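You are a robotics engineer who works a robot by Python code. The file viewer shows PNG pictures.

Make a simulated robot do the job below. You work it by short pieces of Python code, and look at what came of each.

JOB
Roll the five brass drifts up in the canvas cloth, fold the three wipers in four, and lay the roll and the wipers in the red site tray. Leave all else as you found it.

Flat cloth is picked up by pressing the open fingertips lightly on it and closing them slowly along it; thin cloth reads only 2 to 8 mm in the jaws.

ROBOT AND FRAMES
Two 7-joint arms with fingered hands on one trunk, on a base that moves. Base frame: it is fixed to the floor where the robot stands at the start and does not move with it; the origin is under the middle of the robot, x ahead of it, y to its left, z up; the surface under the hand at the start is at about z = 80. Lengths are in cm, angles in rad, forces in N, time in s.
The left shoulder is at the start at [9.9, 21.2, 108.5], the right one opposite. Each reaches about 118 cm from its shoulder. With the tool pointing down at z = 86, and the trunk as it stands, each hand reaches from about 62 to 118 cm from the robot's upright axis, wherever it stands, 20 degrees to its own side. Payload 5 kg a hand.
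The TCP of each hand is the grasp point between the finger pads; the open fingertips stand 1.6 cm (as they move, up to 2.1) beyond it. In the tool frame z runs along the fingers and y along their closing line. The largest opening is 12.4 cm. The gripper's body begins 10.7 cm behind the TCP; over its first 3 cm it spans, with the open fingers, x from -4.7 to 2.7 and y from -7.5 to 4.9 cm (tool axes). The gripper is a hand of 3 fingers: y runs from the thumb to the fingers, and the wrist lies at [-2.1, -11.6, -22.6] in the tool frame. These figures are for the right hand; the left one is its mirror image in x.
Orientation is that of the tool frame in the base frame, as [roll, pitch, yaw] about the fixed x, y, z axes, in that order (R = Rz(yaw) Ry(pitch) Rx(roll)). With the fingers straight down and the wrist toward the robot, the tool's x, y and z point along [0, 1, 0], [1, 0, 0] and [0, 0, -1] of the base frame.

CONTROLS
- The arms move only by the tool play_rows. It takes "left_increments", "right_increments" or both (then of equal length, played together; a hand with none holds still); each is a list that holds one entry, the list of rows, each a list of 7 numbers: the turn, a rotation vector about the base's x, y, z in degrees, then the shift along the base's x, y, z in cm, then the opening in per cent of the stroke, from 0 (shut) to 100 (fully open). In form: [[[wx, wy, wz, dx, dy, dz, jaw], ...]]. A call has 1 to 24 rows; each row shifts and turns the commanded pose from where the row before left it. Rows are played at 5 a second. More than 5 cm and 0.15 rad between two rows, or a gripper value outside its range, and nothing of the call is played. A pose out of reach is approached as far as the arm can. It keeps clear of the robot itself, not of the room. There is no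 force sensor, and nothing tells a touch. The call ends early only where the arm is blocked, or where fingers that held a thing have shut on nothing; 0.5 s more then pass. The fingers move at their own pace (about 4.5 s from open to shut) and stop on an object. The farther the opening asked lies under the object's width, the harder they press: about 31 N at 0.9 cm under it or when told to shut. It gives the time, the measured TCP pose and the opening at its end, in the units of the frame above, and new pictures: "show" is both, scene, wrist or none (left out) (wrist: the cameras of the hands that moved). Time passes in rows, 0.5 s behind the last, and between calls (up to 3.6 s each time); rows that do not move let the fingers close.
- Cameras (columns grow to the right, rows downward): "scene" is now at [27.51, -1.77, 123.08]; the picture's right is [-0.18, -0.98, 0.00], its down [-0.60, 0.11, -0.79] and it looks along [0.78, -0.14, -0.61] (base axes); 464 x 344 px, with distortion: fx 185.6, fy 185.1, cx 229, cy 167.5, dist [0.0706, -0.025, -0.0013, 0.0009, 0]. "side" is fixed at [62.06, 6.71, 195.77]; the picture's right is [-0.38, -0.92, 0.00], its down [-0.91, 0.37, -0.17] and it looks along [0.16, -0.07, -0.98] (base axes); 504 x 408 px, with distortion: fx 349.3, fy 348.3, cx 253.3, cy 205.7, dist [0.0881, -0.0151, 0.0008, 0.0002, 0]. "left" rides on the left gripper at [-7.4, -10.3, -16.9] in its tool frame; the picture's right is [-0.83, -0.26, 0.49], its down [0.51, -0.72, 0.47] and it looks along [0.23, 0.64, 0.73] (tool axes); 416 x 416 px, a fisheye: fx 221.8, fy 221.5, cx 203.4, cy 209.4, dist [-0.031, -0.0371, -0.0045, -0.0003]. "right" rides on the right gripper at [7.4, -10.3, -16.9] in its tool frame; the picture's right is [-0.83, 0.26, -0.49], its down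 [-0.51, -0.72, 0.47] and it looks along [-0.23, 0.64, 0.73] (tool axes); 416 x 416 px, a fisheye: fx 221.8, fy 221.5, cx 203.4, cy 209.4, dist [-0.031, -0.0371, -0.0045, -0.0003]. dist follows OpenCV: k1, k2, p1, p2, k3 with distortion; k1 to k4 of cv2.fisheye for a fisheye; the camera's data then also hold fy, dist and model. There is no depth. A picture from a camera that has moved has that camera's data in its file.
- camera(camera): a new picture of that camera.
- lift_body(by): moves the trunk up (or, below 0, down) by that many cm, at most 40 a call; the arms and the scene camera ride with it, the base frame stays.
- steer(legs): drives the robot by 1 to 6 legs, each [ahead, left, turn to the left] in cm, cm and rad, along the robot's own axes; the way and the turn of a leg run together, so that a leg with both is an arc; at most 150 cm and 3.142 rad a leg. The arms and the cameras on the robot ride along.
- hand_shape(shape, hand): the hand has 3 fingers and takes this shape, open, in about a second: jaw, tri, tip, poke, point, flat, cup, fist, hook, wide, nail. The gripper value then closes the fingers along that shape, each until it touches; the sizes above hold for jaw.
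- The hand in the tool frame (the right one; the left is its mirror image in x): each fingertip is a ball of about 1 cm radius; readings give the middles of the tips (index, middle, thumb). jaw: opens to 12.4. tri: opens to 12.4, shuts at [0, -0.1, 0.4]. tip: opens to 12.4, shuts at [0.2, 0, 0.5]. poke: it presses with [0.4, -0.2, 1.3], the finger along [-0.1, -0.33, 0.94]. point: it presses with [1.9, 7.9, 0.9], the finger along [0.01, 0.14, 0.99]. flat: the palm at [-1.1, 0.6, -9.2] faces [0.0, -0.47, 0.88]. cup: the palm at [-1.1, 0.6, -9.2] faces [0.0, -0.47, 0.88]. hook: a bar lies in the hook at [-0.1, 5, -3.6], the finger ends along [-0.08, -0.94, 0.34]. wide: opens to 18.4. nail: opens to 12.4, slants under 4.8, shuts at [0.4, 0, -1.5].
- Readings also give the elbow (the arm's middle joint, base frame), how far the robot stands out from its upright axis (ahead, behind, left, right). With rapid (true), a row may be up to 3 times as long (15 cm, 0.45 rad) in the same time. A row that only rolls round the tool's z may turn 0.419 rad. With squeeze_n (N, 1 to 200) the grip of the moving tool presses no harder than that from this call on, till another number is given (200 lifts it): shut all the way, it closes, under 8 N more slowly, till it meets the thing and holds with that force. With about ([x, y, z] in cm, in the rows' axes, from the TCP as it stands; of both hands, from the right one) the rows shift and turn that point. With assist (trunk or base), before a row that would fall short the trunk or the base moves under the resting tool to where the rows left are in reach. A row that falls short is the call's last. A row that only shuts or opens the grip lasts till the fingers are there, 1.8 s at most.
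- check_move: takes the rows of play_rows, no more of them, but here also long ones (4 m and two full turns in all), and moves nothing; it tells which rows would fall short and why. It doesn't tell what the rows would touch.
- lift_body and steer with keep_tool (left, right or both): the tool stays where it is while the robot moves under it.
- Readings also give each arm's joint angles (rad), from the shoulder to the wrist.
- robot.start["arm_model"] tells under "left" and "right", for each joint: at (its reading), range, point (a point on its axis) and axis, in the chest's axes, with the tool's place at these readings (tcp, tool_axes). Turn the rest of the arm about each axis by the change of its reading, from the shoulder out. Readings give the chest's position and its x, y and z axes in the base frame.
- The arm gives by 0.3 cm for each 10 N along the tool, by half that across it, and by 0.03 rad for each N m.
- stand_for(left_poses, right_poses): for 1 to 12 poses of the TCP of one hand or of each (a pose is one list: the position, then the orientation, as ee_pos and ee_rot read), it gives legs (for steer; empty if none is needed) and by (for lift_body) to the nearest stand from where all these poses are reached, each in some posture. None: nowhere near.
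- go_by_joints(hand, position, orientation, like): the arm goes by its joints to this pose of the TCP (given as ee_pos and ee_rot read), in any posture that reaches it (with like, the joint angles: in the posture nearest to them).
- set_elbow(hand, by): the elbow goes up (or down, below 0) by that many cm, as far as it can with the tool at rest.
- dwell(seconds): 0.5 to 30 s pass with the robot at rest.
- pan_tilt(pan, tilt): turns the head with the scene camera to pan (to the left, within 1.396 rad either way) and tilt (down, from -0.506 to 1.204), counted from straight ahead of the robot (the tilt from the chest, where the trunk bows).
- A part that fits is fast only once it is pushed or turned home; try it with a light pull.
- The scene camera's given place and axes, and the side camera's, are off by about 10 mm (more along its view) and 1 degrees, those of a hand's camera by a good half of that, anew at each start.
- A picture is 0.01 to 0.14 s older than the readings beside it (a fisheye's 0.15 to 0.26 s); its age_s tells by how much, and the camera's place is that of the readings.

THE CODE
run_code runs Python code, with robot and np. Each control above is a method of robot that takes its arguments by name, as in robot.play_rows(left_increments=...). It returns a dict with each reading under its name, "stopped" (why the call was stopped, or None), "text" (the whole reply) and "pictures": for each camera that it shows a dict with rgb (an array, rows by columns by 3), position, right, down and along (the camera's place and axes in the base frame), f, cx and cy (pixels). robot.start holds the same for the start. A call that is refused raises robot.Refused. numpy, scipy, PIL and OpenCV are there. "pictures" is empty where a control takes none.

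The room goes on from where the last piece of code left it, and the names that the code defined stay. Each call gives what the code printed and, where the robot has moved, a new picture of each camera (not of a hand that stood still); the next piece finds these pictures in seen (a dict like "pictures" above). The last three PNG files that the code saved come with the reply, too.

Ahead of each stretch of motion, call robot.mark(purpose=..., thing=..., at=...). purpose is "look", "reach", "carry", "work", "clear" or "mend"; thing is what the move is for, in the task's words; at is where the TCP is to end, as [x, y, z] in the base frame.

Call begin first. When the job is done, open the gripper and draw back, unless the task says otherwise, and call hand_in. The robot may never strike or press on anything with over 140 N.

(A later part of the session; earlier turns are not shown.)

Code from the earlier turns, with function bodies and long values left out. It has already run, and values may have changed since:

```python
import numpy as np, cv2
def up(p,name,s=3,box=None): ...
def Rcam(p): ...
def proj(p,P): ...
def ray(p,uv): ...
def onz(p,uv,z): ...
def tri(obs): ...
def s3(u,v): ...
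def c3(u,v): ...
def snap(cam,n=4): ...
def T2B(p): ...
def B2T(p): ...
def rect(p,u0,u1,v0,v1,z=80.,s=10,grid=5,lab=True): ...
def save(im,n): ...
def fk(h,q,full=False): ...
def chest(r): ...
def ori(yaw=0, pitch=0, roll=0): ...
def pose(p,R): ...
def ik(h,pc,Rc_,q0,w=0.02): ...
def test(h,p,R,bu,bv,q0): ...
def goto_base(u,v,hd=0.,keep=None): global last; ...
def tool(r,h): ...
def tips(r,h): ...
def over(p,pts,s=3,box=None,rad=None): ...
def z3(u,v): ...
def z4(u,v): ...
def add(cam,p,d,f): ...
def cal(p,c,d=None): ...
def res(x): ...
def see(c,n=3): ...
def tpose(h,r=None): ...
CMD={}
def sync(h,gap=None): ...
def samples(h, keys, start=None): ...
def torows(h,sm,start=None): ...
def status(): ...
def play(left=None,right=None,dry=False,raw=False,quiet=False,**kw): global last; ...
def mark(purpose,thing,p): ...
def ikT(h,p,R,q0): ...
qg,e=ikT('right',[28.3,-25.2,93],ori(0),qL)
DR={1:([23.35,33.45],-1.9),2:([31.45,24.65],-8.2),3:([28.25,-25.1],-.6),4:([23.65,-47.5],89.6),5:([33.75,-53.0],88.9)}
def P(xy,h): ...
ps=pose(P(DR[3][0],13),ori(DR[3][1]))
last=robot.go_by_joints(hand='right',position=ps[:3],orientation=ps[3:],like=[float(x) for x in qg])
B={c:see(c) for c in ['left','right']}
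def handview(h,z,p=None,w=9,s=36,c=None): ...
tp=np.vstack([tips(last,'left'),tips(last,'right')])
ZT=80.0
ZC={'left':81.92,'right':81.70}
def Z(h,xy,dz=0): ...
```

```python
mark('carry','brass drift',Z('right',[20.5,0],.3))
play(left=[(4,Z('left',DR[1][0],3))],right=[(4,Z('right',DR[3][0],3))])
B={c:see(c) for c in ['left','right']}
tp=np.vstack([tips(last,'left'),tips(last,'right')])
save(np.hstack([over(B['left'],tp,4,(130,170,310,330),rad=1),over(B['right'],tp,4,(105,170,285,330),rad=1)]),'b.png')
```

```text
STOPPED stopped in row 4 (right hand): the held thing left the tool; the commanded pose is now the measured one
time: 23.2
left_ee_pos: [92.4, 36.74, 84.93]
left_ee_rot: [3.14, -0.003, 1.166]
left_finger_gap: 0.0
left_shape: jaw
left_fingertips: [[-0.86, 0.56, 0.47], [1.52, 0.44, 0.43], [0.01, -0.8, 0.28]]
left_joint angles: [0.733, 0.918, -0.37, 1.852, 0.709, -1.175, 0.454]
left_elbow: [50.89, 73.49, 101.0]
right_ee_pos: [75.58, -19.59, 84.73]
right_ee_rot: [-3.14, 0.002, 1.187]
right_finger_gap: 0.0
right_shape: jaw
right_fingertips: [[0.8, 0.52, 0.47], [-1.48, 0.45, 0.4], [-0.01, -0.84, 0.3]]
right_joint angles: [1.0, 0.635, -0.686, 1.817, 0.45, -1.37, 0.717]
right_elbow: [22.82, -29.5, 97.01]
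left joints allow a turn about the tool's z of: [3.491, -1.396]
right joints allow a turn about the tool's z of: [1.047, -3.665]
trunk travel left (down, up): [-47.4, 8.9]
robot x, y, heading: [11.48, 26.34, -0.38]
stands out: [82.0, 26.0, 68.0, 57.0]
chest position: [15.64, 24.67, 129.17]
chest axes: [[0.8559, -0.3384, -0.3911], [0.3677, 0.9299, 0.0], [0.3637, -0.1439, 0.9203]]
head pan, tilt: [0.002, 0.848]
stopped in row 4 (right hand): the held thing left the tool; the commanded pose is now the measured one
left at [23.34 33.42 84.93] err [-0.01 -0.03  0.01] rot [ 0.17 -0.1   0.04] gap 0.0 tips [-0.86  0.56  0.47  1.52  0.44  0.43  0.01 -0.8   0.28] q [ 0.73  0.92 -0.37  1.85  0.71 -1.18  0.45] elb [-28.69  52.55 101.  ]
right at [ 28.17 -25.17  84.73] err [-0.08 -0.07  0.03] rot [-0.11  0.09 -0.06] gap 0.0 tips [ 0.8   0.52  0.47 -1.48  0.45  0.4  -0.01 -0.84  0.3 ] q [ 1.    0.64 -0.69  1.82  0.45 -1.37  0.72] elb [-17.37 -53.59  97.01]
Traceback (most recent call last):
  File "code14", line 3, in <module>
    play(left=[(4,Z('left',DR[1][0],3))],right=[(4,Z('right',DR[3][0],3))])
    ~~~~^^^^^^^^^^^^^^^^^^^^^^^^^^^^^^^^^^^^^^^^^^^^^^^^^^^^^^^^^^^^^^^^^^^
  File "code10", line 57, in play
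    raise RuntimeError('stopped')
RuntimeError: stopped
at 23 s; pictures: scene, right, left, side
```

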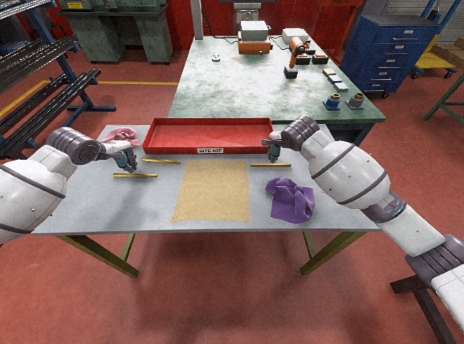

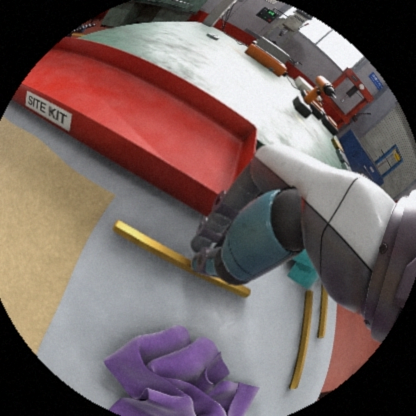

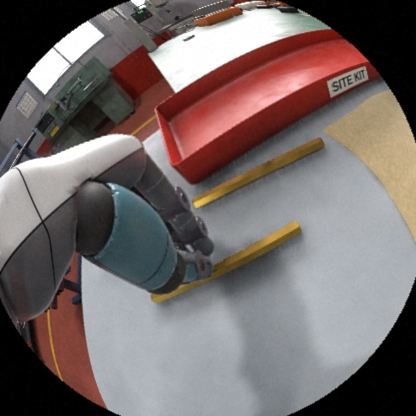

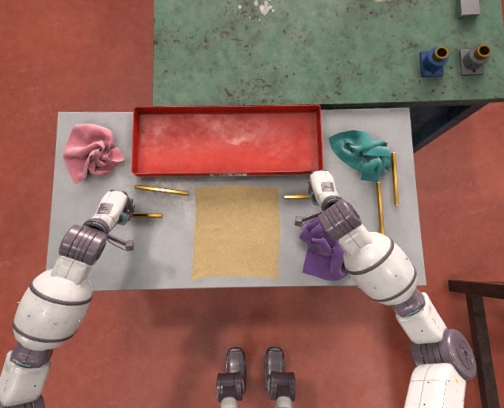

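```python
mark('mend','brass drift',Z('right',DR[3][0],2))
play(right=[(3,Z('right',DR[3][0],6.2),None,2.0)],quiet=True)
last=robot.hand_shape(shape='nail',hand='right');last=robot.hand_shape(shape='nail',hand='left')
CMD['left'][2]=CMD['right'][2]=12.4;status()
play(left=[(20,None,None,2.6)],right=[(12,None,None,2.6),(8,Z('right',DR[3][0],3))])
B={c:see(c) for c in ['left','right']}
tp=np.vstack([tips(last,'left'),tips(last,'right')])
save(np.hstack([handview(h,ZT+.6,B[h],w=11,s=30) for h in ['left','right']]),'a.png')
save(np.hstack([over(B['left'],tp,4,(130,170,310,330),rad=1),over(B['right'],tp,4,(105,170,285,330),rad=1)]),'b.png')
```

```text
left at [23.34 33.42 84.94] err [0.   0.   0.01] rot [0. 0. 0.] gap 11.33 tips [-0.1   6.55  0.48  1.22 -0.52 -5.67  0.04 -6.91  0.21] q [ 0.73  0.92 -0.37  1.85  0.71 -1.18  0.45] elb [-28.69  52.55 101.  ]
right at [ 28.27 -25.07  87.9 ] err [0.02 0.03 0.  ] rot [-0.  0.  0.] gap 12.32 tips [ 0.01  6.98  0.3  -1.26 -0.37 -5.64  0.02 -7.32  0.22] q [ 1.03  0.64 -0.67  1.84  0.47 -1.43  0.71] elb [-16.41 -53.62  97.89]
left at [23.34 33.42 84.94] err [0.   0.   0.01] rot [-0.  0. -0.] gap 2.6 tips [-0.5   2.33 -1.35  1.32 -0.46 -5.62 -0.3  -2.38 -1.57] q [ 0.73  0.92 -0.37  1.85  0.71 -1.18  0.45] elb [-28.69  52.55 101.  ]
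right at [ 28.27 -25.06  84.74] err [0.02 0.04 0.04] rot [-0.  0.  0.] gap 2.6 tips [ 0.48  2.35 -1.38 -1.29 -0.52 -5.75  0.27 -2.45 -1.72] q [ 1.    0.63 -0.68  1.81  0.45 -1.37  0.71] elb [-17.38 -53.38  96.79]
at 33 s; pictures: scene, right, left, side, a.png, b.png
```

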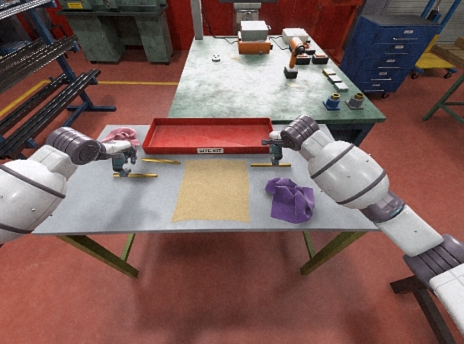

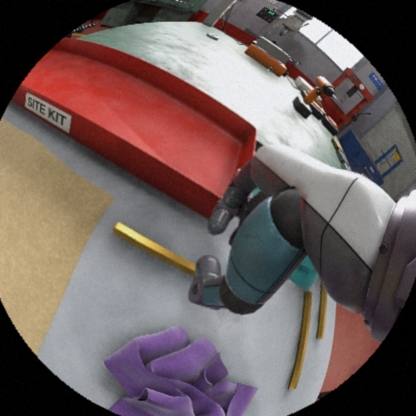

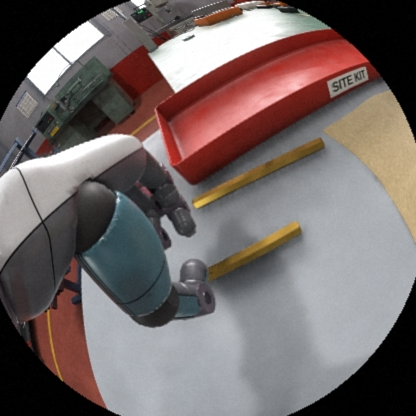

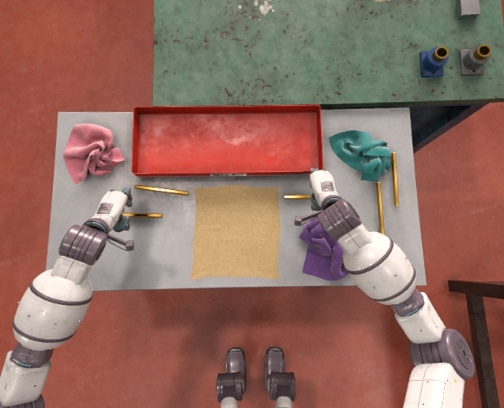

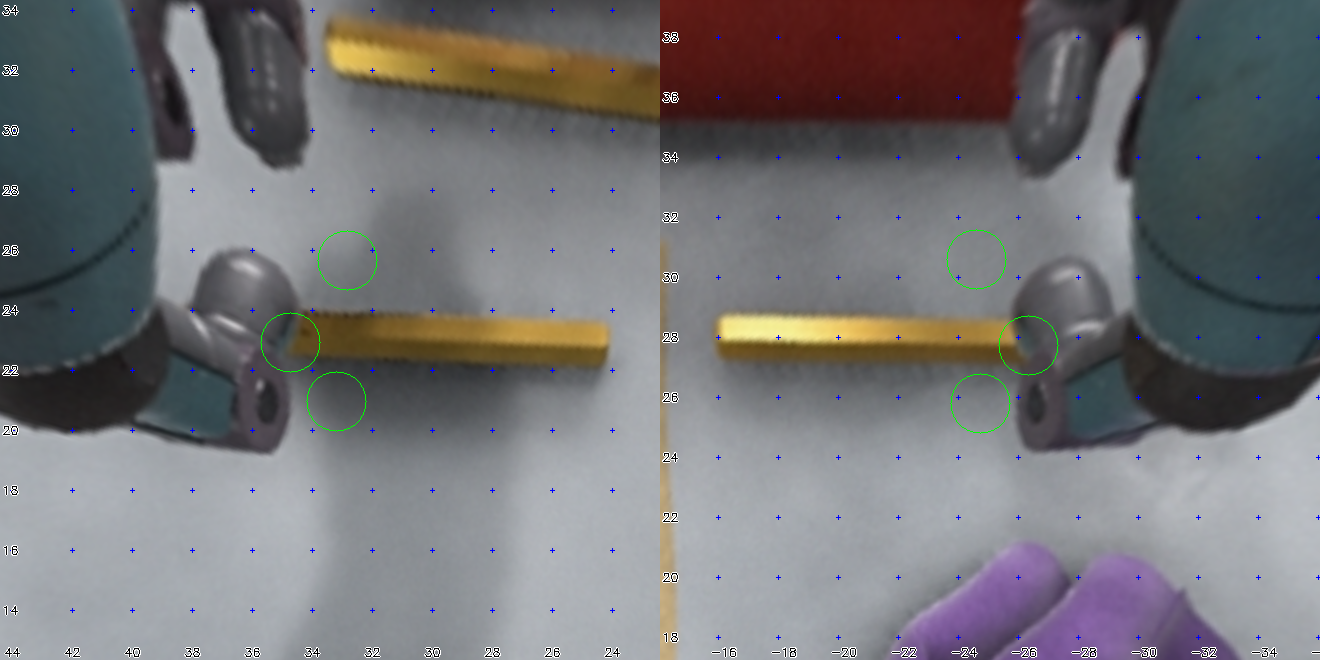

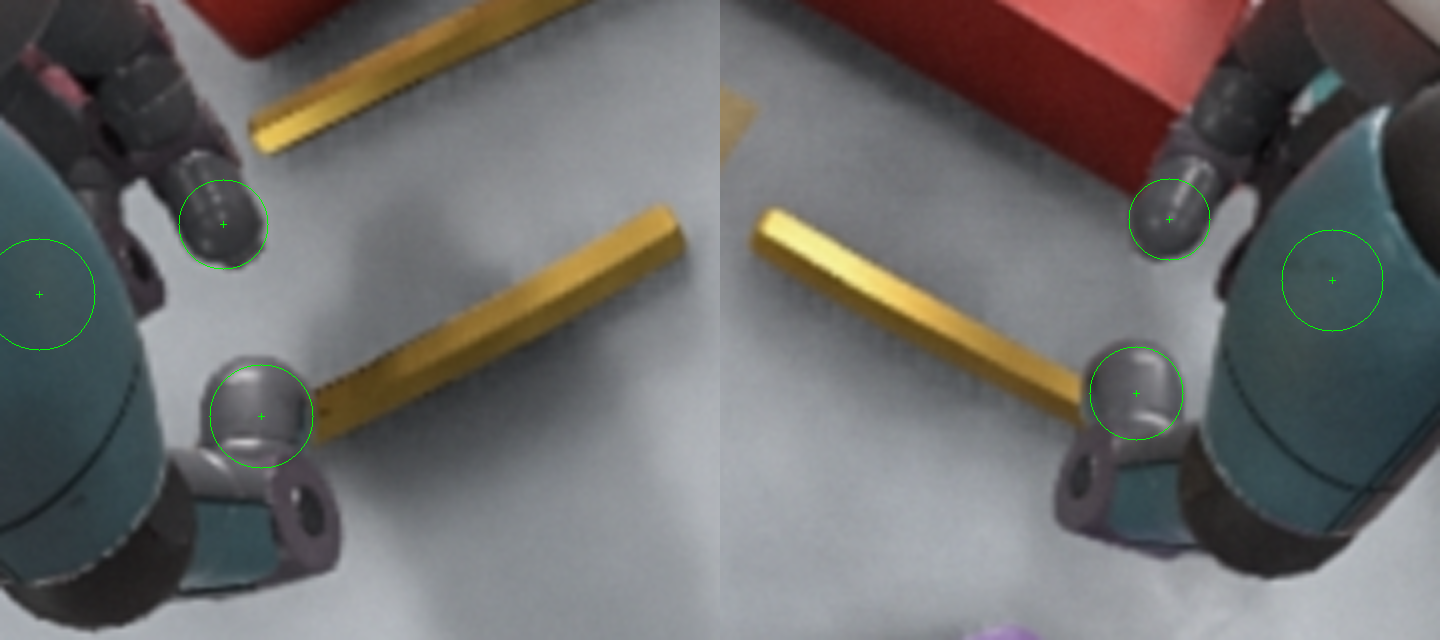

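```python
DR[1]=([23.05,33.6],-1.9);DR[3]=([28.0,-25.4],-.6)
mark('reach','brass drift',Z('right',DR[3][0],-1.9))
play(left=[(4,Z('left',DR[1][0],-1.0)),(3,Z('left',DR[1][0],-2.0))],right=[(4,Z('right',DR[3][0],-1.0)),(3,Z('right',DR[3][0],-2.0))])
```

```text
left at [23.06 33.64 79.89] err [ 0.01  0.04 -0.03] rot [-0.    0.   -0.11] gap 2.6 tips [-0.5   2.33 -1.35  1.32 -0.46 -5.62 -0.3  -2.38 -1.57] q [ 0.68  0.89 -0.38  1.8   0.67 -1.09  0.44] elb [-29.84  51.7   99.41]
right at [ 28.03 -25.33  79.71] err [0.03 0.07 0.01] rot [-0.  0.  0.] gap 2.6 tips [ 0.48  2.35 -1.38 -1.29 -0.52 -5.75  0.27 -2.45 -1.72] q [ 0.95  0.63 -0.7   1.76  0.41 -1.28  0.72] elb [-18.83 -53.21  95.6 ]
at 34 s; pictures: scene, right, left, side
```

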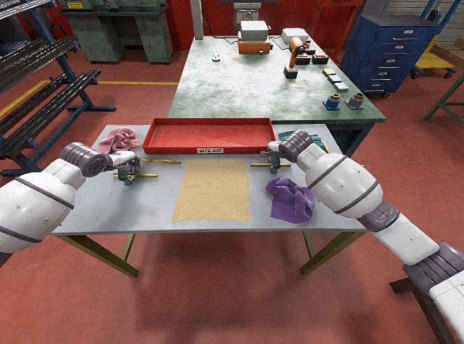

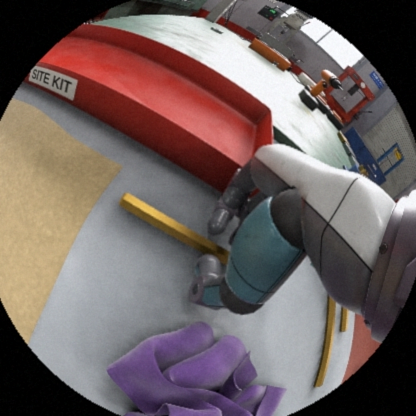

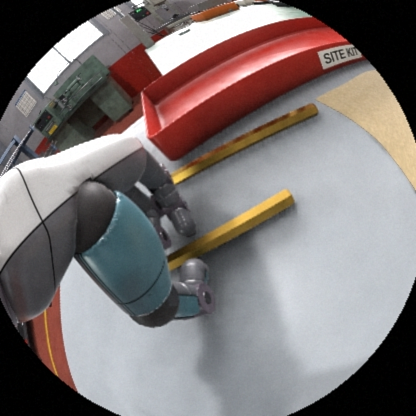

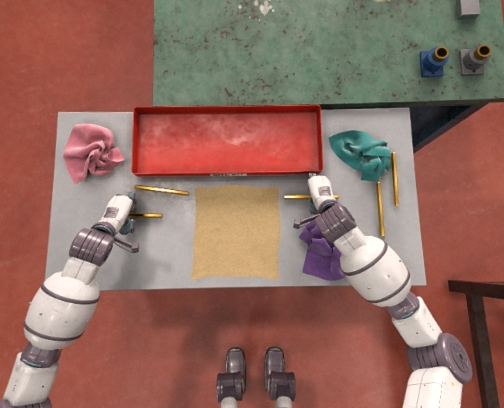

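```python
play(left=[(2,Z('left',DR[1][0],-2.35))],right=[(2,Z('right',DR[3][0],-2.35))])
```

```text
left at [23.08 33.62 79.74] err [0.03 0.02 0.17] rot [-0.   -0.11 -0.11] gap 2.66 tips [-0.46  2.18 -1.53  1.32 -0.46 -5.62 -0.3  -2.38 -1.57] q [ 0.68  0.89 -0.38  1.8   0.66 -1.09  0.44] elb [-29.84  51.7   99.41]
right at [ 28.09 -25.38  79.51] err [0.09 0.02 0.16] rot [ 0.11 -0.18  0.  ] gap 2.68 tips [ 0.51  2.31 -1.47 -1.29 -0.52 -5.75  0.27 -2.45 -1.72] q [ 0.95  0.62 -0.7   1.76  0.41 -1.28  0.72] elb [-18.96 -53.12  95.51]
at 35 s; pictures: scene, side
```

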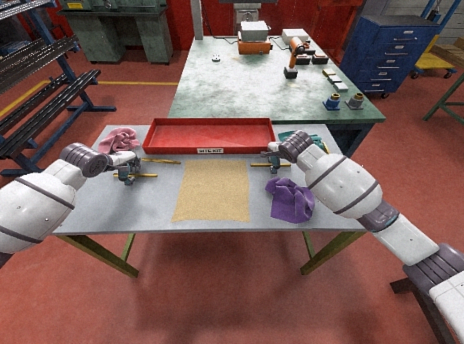

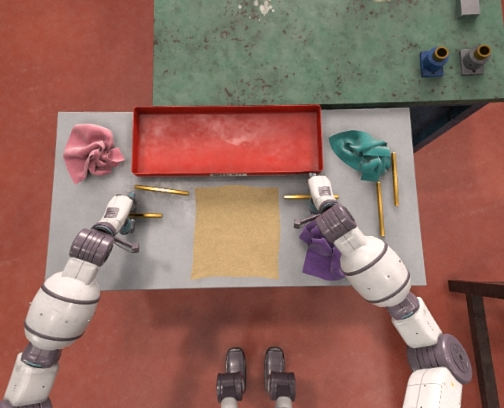

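```python
play(left=[(6,None,None,0)],right=[(6,None,None,0)],squeeze_n=8)
mark('carry','brass drift',Z('right',[20.5,0],-2))
play(left=[(5,Z('left',DR[1][0],1.5))],right=[(5,Z('right',DR[3][0],1.5))])
B={c:see(c) for c in ['left','right']}
tp=np.vstack([tips(last,'left'),tips(last,'right')])
save(np.hstack([over(B['left'],tp,4,(130,170,310,330),rad=1),over(B['right'],tp,4,(105,170,285,330),rad=1)]),'b.png')
```

```text
left at [23.08 33.63 79.75] err [0.03 0.03 0.18] rot [ 0.05 -0.12 -0.  ] gap 0.88 tips [-0.56  1.33 -1.56  1.3  -0.4  -6.52 -0.29 -1.75 -1.74] q [ 0.68  0.89 -0.38  1.8   0.66 -1.09  0.44] elb [-29.84  51.7   99.41]
right at [ 28.04 -25.39  79.48] err [0.04 0.01 0.13] rot [ 0.11 -0.13  0.  ] gap 0.92 tips [ 0.59  1.24 -1.49 -1.34 -0.4  -6.42  0.19 -1.64 -1.66] q [ 0.95  0.62 -0.7   1.76  0.41 -1.28  0.72] elb [-18.96 -53.12  95.51]
left at [23.11 33.62 83.53] err [0.06 0.02 0.11] rot [ 0.11 -0.   -0.  ] gap 0.48 tips [-0.61  1.17 -1.44  1.31 -0.27 -7.16 -0.41 -1.64 -1.58] q [ 0.71  0.91 -0.37  1.84  0.7  -1.15  0.45] elb [-29.27  52.44 100.59]
right at [ 28.07 -25.4   83.27] err [0.07 0.   0.07] rot [-0.  0.  0.] gap 0.48 tips [ 0.56  1.33 -1.38 -1.34 -0.29 -7.06  0.4  -1.44 -1.54] q [ 0.98  0.63 -0.68  1.81  0.43 -1.35  0.71] elb [-18.05 -53.54  96.49]
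at 39 s; pictures: scene, right, left, side, b.png
```

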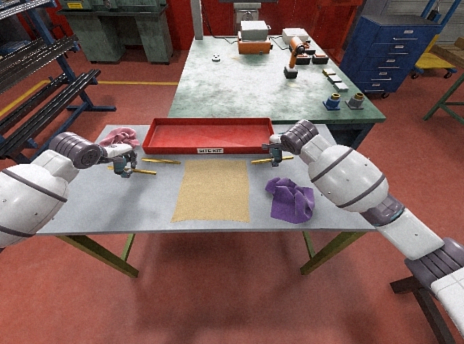

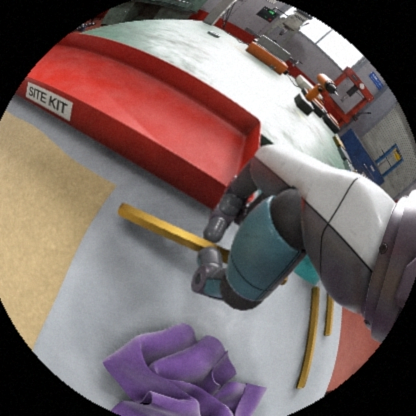

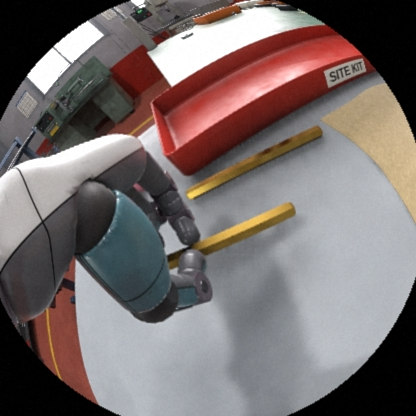

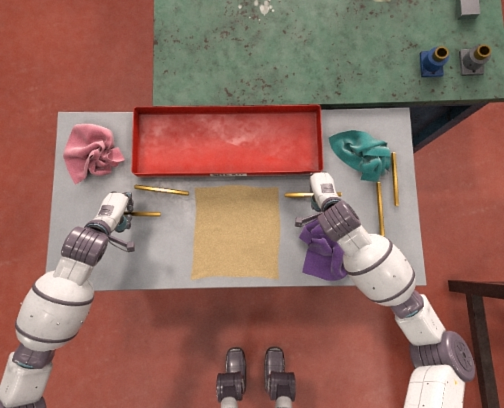

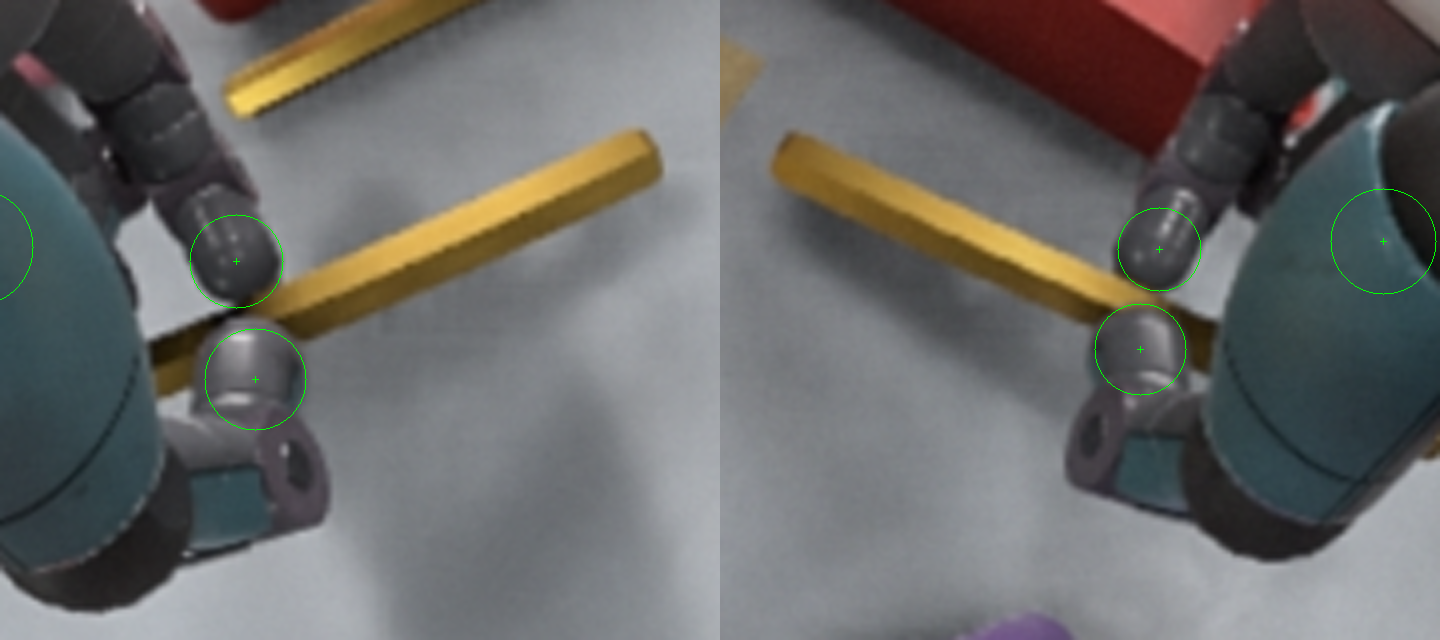

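```python
B['side']=see('side',5);B['scene']=see('scene',5)
save(over(B['scene'],tp,8,(105,135,305,190)),'a.png');save(over(B['side'],tp,5,(90,170,360,240)),'b.png')
def zz(s,box): return lambda u,v:((u+.5)/s-.5+box[0],(v+.5)/s-.5+box[1])
print(B2T(onz(B['left'],zz(4,(130,170))(651,152),80.6)),B2T(onz(B['right'],zz(4,(105,170))(783-720,152),80.6)))
```

```text
[[23.88 24.09 80.6 ]] [[ 29.2  -16.01  80.6 ]]
at 39 s; pictures: a.png, b.png
```

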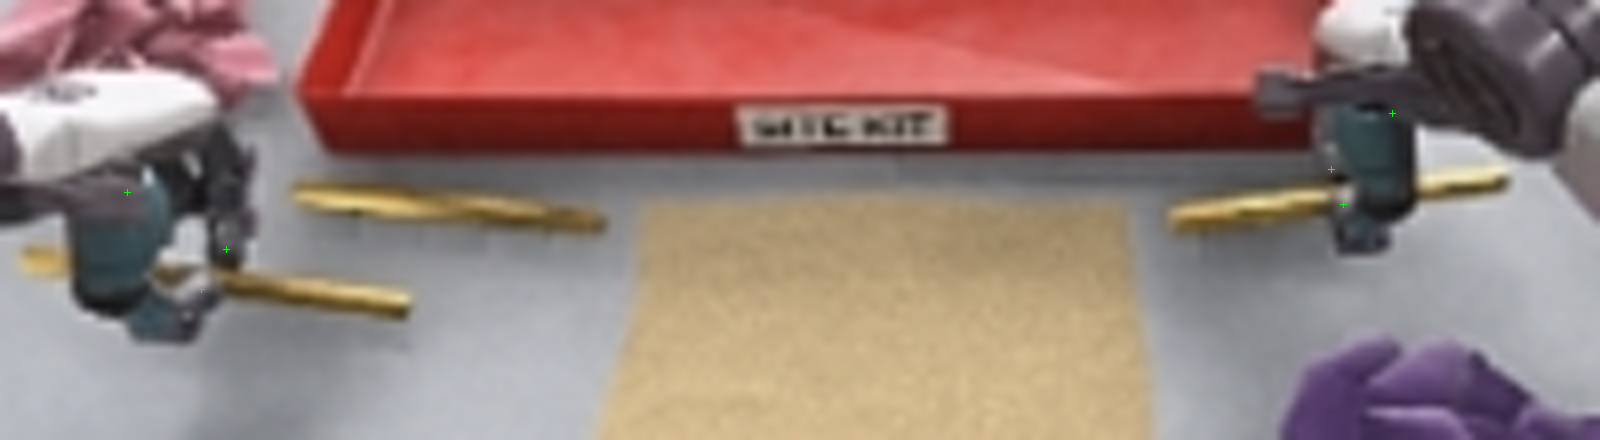

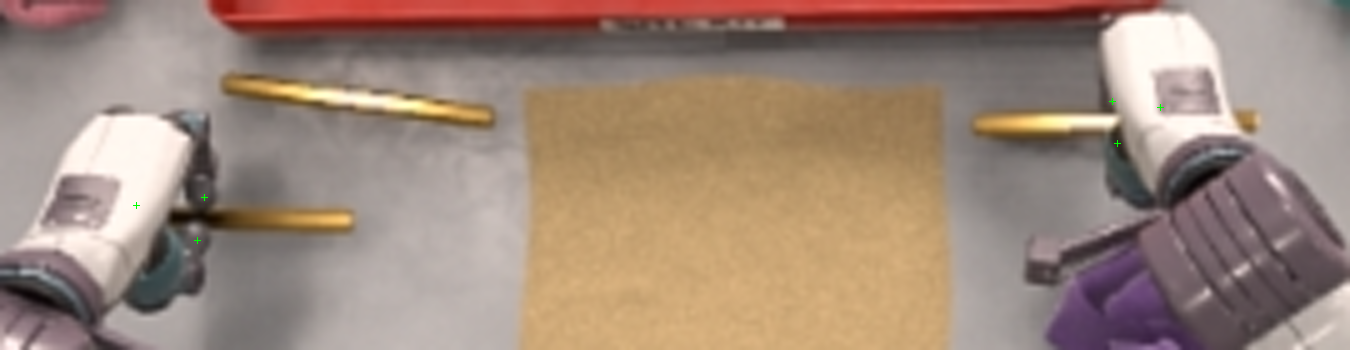

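```python
fs=zz(8,(105,135));fd=zz(5,(90,170))
X,e=tri([(B['scene'],fs(410,304)),(B['side'],fd(353,221)),(B['left'],zz(4,(130,170))(651,152))]);print(B2T(X),e)
X,e=tri([(B['scene'],fs(1172,219)),(B['side'],fd(974,125)),(B['right'],zz(4,(105,170))(63,152))]);print(B2T(X),e)
X,e=tri([(B['scene'],fs(1507,179)),(B['side'],fd(1259,120))]);print(B2T(X),e)
for z in [84,85,86]: print(B2T(onz(B['scene'],fs(22,260),z)))
print(B2T(tp))
```

```text
[22.96 24.35 82.06] [0.09 0.07 0.09]
[ 28.55 -16.22  81.75] [0.14 0.07 0.11]
[ 27.91 -33.91  85.21] [0.07 0.07]
[[24.52 43.6  84.  ]]
[[23.64 42.76 85.  ]]
[[22.76 41.92 86.  ]]
[[ 24.26  32.97  84.97]
 [ 22.87  34.9   90.7 ]
 [ 21.46  33.26  85.11]
 [ 29.41 -24.85  84.65]
 [ 27.78 -26.72  90.33]
 [ 26.64 -24.98  84.81]]
at 39 s; pictures: none, as the robot has not moved
```

```python
ZN={'left':79.80,'right':79.58}
def N(h,xy,dz=0): return np.array([xy[0],xy[1],ZN[h]+dz],float)
mark('carry','brass drift',N('right',[23.9,-.5],.65))
play(right=[(6,N('right',[26,-14],5.2),ori(0)),(6,N('right',[23.9,-.5],3.6),ori(.2)),(5,N('right',[23.9,-.5],.7))])
```

```text
left at [23.1  33.63 83.48] err [0.05 0.03 0.06] rot [ 0.06 -0.   -0.  ] gap 0.48 tips [-0.61  1.17 -1.44  1.31 -0.27 -7.16 -0.41 -1.64 -1.58] q [ 0.71  0.91 -0.37  1.84  0.7  -1.15  0.45] elb [-29.27  52.44 100.59]
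right at [23.97 -0.44 80.22] err [ 0.07  0.06 -0.06] rot [0.23 0.09 0.  ] gap 0.48 tips [ 0.56  1.33 -1.38 -1.33 -0.23 -7.15  0.28 -1.51 -1.63] q [ 1.02  0.27 -0.91  1.74  0.15 -1.5   0.92] elb [-13.07 -37.2   91.61]
at 43 s; pictures: scene, right, side
```

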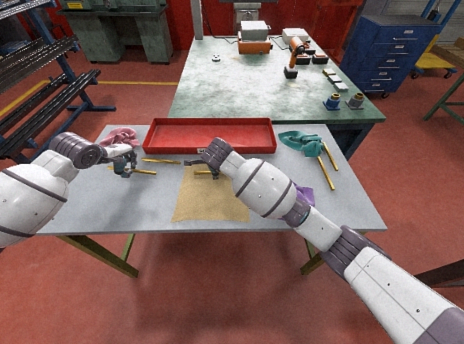

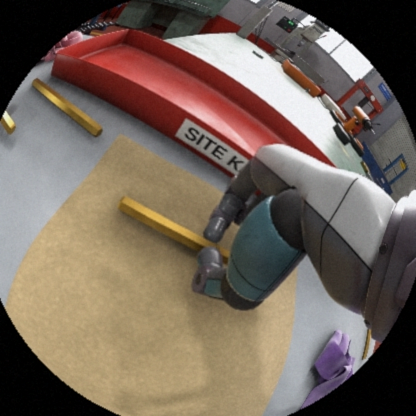

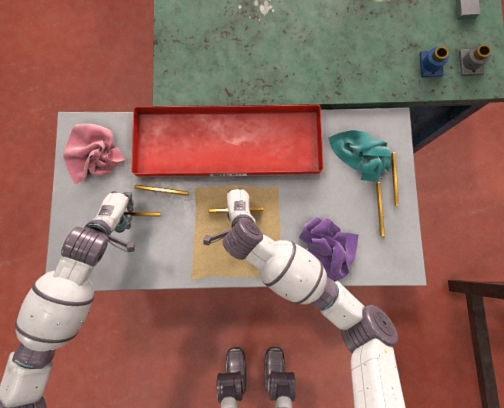

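```python
DR[5]=([34.1,-53.0],88.9);DR[4]=([24.05,-47.5],89.6)
kr=[(4,N('right',[24,-6],7.5),ori(5)),(8,N('right',[29,-33],9),ori(50)),(7,N('right',DR[5][0],5.5),ori(DR[5][1])),(4,N('right',DR[5][0],2.2))]
kl=[(5,N('left',[22.8,31],4.6)),(6,N('left',[21.5,15],5.0),ori(-1.3)),(7,N('left',[20.3,.4],3.6)),(5,N('left',[20.3,.4],.7))]
play(left=kl,right=kr,dry=True)
```

```text
left 23 rows, max step 3.28 0.002
right 23 rows, max step 3.96 0.098
every row is in reach
left fingertips at the last pose, as now bent (base frame): [[78.5, 6.1, 81.9], [77.8, 8.4, 87.7], [75.9, 7.3, 82.2]]
right fingertips at the last pose, as now bent (base frame): [[70.9, -46.3, 83.2], [72.1, -48.3, 88.9], [70.2, -48.9, 83.4]]
at 43 s; pictures: scene, side
```

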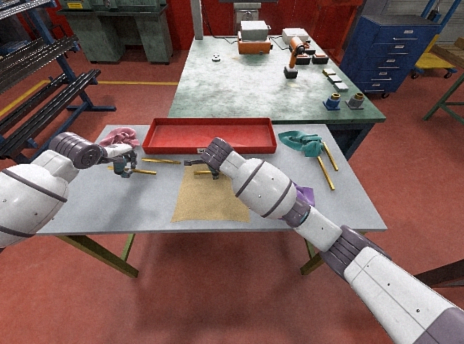

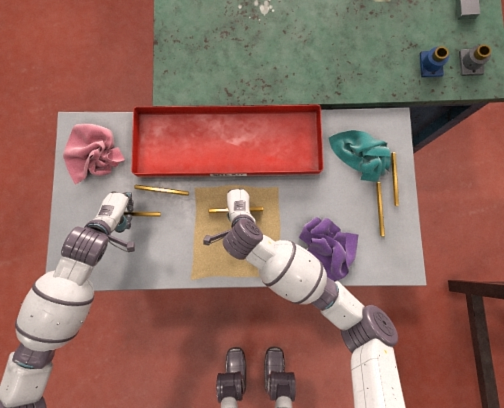

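```python
mark('clear','brass drift',N('right',[24,-6],7.5))
play(right=[(4,None,None,2.6)],quiet=True)
mark('reach','brass drift',N('right',DR[5][0],0))
kr=[(3,N('right',[24,-1.5],4.5)),(9,N('right',[29,-30],9),ori(45)),(8,N('right',DR[5][0],6),ori(DR[5][1])),(4,N('right',DR[5][0],2.2))]
kl=[(6,N('left',[22.8,31],4.6)),(7,N('left',[21.5,15],5.0),ori(-1.3)),(7,N('left',[20.3,.4],4.0)),(4,N('left',[20.3,.4],2.4))]
play(left=kl,right=kr)
B={c:see(c) for c in ['left','right']}
save(np.hstack([handview(h,ZT+.6,B[h],w=11,s=30) for h in ['left','right']]),'a.png')
```

```text
left at [20.37  0.41 82.21] err [0.07 0.01 0.01] rot [0.18 0.2  0.01] gap 0.44 tips [-0.65  1.07 -1.41  1.31 -0.27 -7.16 -0.39 -1.64 -1.68] q [ 0.87  0.44 -0.72  1.96  0.21 -1.52  0.77] elb [-19.33  33.56  90.11]
right at [ 34.13 -52.98  81.84] err [0.03 0.02 0.06] rot [0.04 0.17 0.11] gap 2.6 tips [ 0.51  2.36 -1.39 -1.29 -0.33 -5.71  0.32 -2.43 -1.6 ] q [ 1.43  0.62 -0.69  0.6   1.53 -1.62 -1.76] elb [ -6.27 -53.24 110.2 ]
at 50 s; pictures: scene, right, left, side, a.png
```

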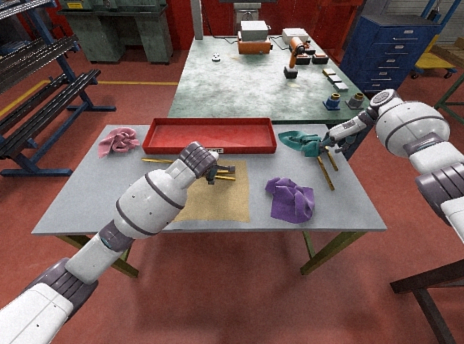

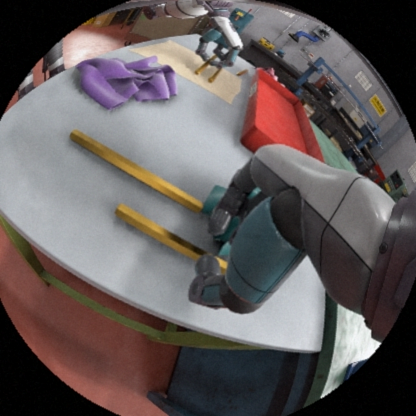

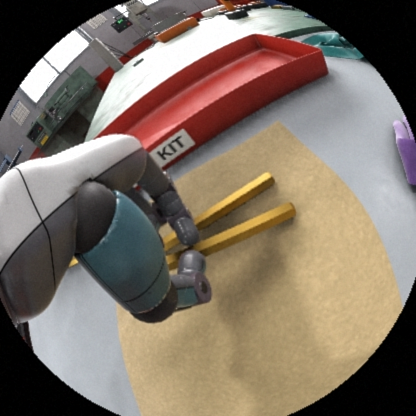

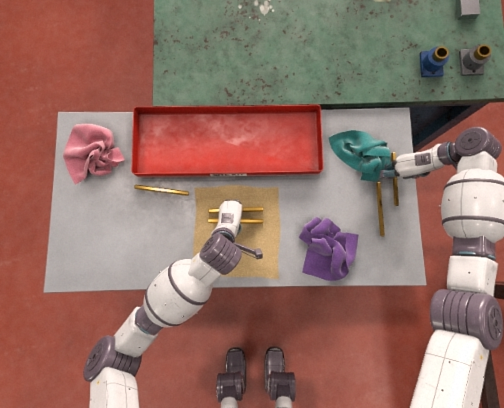

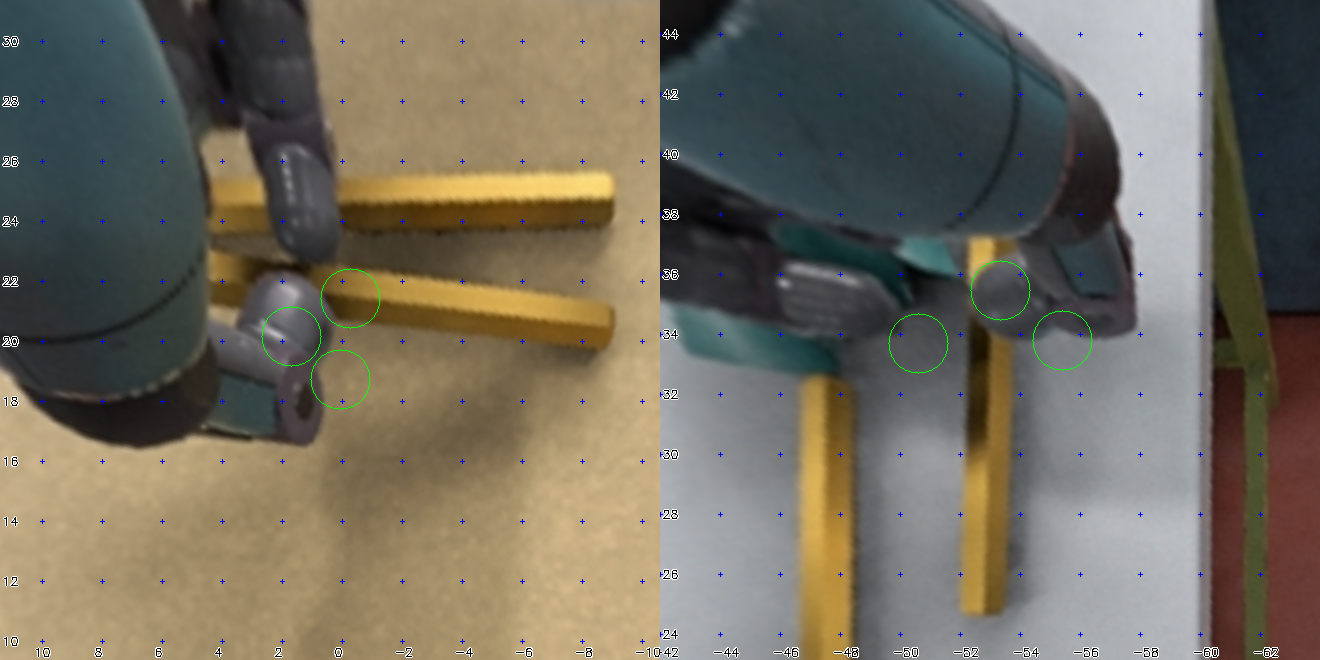

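```python
DR[5]=([34.3,-52.9],88.9)
mark('carry','brass drift',N('left',[20.8,.5],.6))
play(left=[(5,N('left',[20.8,.5],.65),ori(-.3))],right=[(5,N('right',DR[5][0],-.25))])
save(rect(see('side'),10,40,-20,20,z=80.5,s=25,grid=2),'a.png')
```

```text
left at [20.83  0.48 80.84] err [ 0.03 -0.02  0.39] rot [-0.06 -0.38  0.04] gap 0.46 tips [-0.65  1.07 -1.41  1.31 -0.27 -7.16 -0.18 -1.64 -1.59] q [ 0.85  0.43 -0.72  1.93  0.18 -1.49  0.79] elb [-19.89  33.34  89.72]
right at [ 34.28 -52.84  79.39] err [-0.02  0.06  0.06] rot [0.03 0.23 0.05] gap 2.6 tips [ 0.51  2.36 -1.39 -1.29 -0.33 -5.71  0.32 -2.43 -1.6 ] q [ 1.44  0.59 -0.7   0.51  1.52 -1.59 -1.82] elb [ -5.24 -51.74 109.99]
at 52 s; pictures: scene, right, left, side, a.png
```

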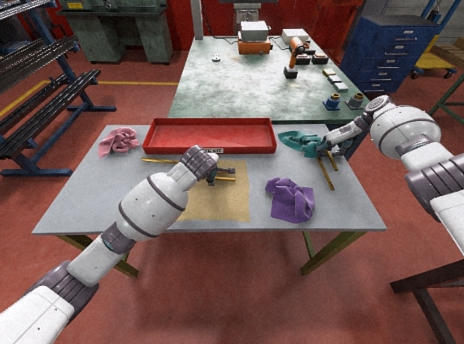

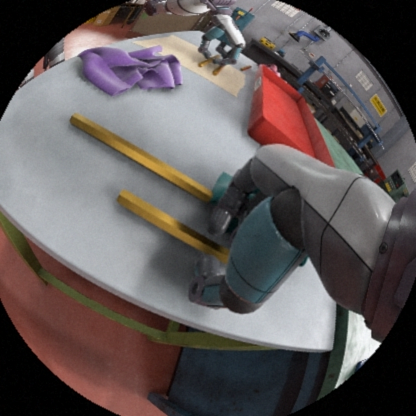

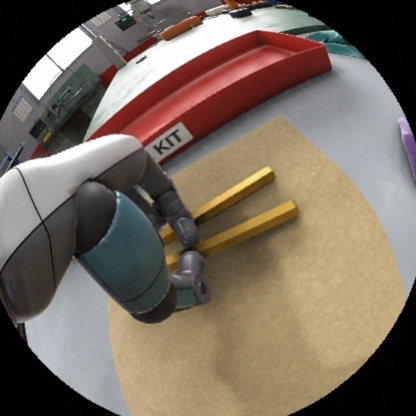

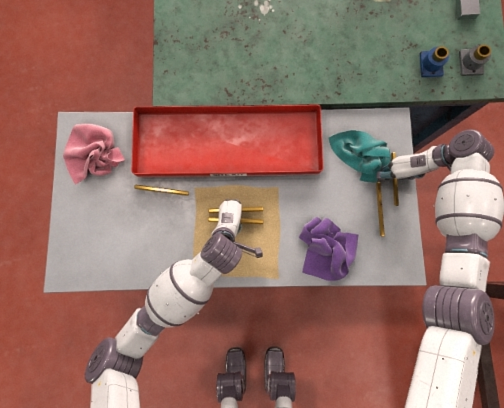

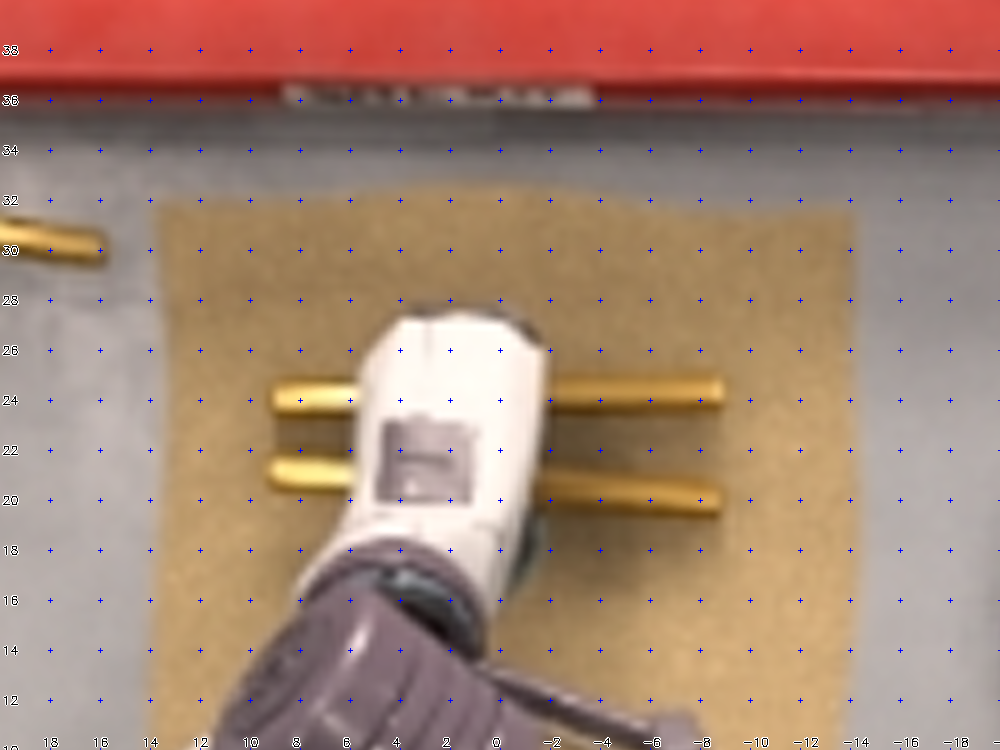

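```python
def rectplane(p,o,ex,ey,x0,x1,y0,y1,s=30,grid=2):
    xx=x0+(np.arange(int((x1-x0)*s))+.5)/s;yy=y1-(np.arange(int((y1-y0)*s))+.5)/s
    X,Y=np.meshgrid(xx,yy);Pw=np.asarray(o)+X[...,None]*np.asarray(ex)+Y[...,None]*np.asarray(ey)
    q=proj(p,T2B(Pw.reshape(-1,3))).reshape(len(yy),len(xx),2).astype(np.float32)
    im=cv2.remap(p['rgb'],q[...,0],q[...,1],cv2.INTER_CUBIC)
    for y in np.arange(np.ceil(y0/grid)*grid,y1,grid):
        for x in np.arange(np.ceil(x0/grid)*grid,x1,grid): cv2.drawMarker(im,(int((x-x0)*s),int((y1-y)*s)),(0,0,255),cv2.MARKER_CROSS,5,1)
        cv2.putText(im,'%g'%y,(2,int((y1-y)*s)+4),cv2.FONT_HERSHEY_SIMPLEX,.4,(0,0,0),1)
    for x in np.arange(np.ceil(x0/grid)*grid,x1,grid): cv2.putText(im,'%g'%x,(int((x-x0)*s)-6,im.shape[0]-4),cv2.FONT_HERSHEY_SIMPLEX,.4,(0,0,0),1)
    return im
pl,Rl=tpose('left');pr,Rr=tpose('right')
a=rectplane(see('right',6),pl-Rl[:,0]*.5,Rl[:,1],-Rl[:,2],-12,10,-3,18)
b=rectplane(see('scene',6),pr+Rr[:,0]*.5,Rr[:,1],-Rr[:,2],-12,10,-3,18)
save(np.hstack([a,b]),'a.png')
```

```text
at 52 s; pictures: a.png
```

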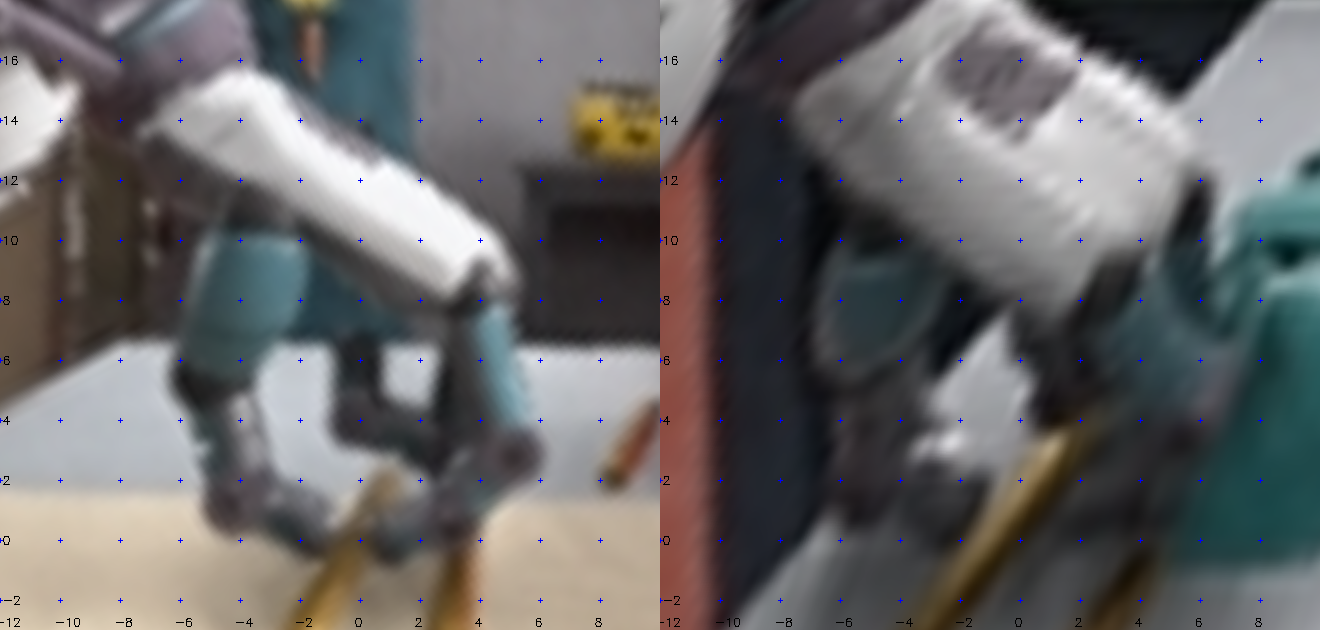

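```python
mark('reach','brass drift',N('right',DR[5][0],-.5))
play(right=[(2,N('right',DR[5][0],-.5))],left=[(2,N('left',[20.7,.5],1.0))])
```

```text
left at [20.69  0.49 80.9 ] err [-0.01 -0.01  0.1 ] rot [-0.   -0.09  0.04] gap 0.48 tips [-0.65  1.07 -1.41  1.31 -0.27 -7.16 -0.22 -1.57 -1.56] q [ 0.86  0.43 -0.72  1.94  0.19 -1.5   0.79] elb [-19.75  33.28  89.69]
right at [ 34.32 -52.86  79.34] err [0.02 0.04 0.26] rot [0.1  0.23 0.11] gap 2.64 tips [ 0.52  2.26 -1.47 -1.29 -0.33 -5.71  0.32 -2.43 -1.6 ] q [ 1.44  0.59 -0.7   0.5   1.52 -1.59 -1.82] elb [ -5.27 -51.65 110.02]
at 52 s; pictures: scene, side
```

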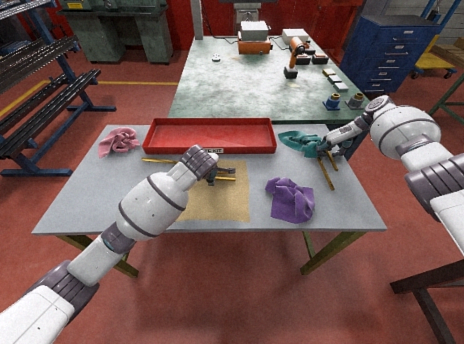

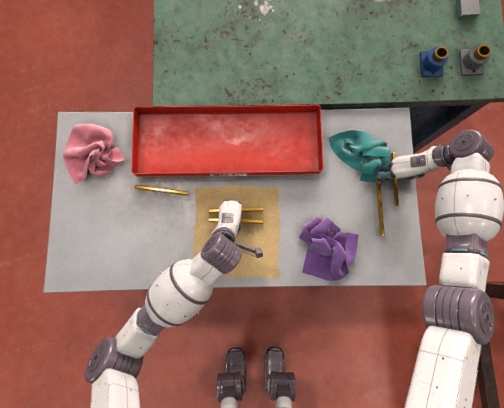

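```python
play(right=[(1,N('right',DR[5][0],-.4)),(5,None,None,0)],left=[(6,None,None,1.8)])
mark('carry','brass drift',N('right',[22.5,-.4],1.6))
play(right=[(6,N('right',DR[5][0],4.5))],left=[(6,N('left',[21.5,3],7.5))])
B={c:see(c) for c in ['side','scene']}
save(over(B['scene'],[],8,(280,110,380,200)),'a.png')
save(rect(B['side'],10,40,-20,20,z=80.5,s=25,grid=2),'b.png')
```

```text
left at [20.66  0.5  80.85] err [-0.04  0.    0.05] rot [0.11 0.03 0.04] gap 1.87 tips [-0.54  1.86 -1.42  1.25 -0.52 -5.73 -0.35 -1.98 -1.68] q [ 0.86  0.43 -0.72  1.94  0.19 -1.5   0.79] elb [-19.75  33.28  89.69]
right at [ 34.3  -52.86  79.32] err [0.   0.04 0.14] rot [-0.03  0.23  0.05] gap 0.88 tips [ 0.59  1.13 -1.51 -1.38 -0.42 -6.55  0.2  -1.67 -1.71] q [ 1.44  0.59 -0.7   0.51  1.51 -1.59 -1.82] elb [ -5.33 -51.81 110.01]
left at [21.54  2.99 87.32] err [ 0.04 -0.01  0.02] rot [0.12 0.09 0.04] gap 1.8 tips [-0.54  1.86 -1.42  1.25 -0.52 -5.73 -0.35 -1.98 -1.68] q [ 0.93  0.47 -0.66  2.    0.28 -1.6   0.76] elb [-17.49  34.92  91.89]
right at [ 34.36 -52.86  84.04] err [ 0.06  0.04 -0.04] rot [-0.03  0.23  0.05] gap 0.46 tips [ 0.62  1.05 -1.39 -1.33 -0.29 -7.13  0.2  -1.62 -1.55] q [ 1.45  0.65 -0.73  0.64  1.57 -1.63 -1.72] elb [ -6.58 -54.12 111.01]
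at 56 s; pictures: scene, right, left, side, a.png, b.png
```

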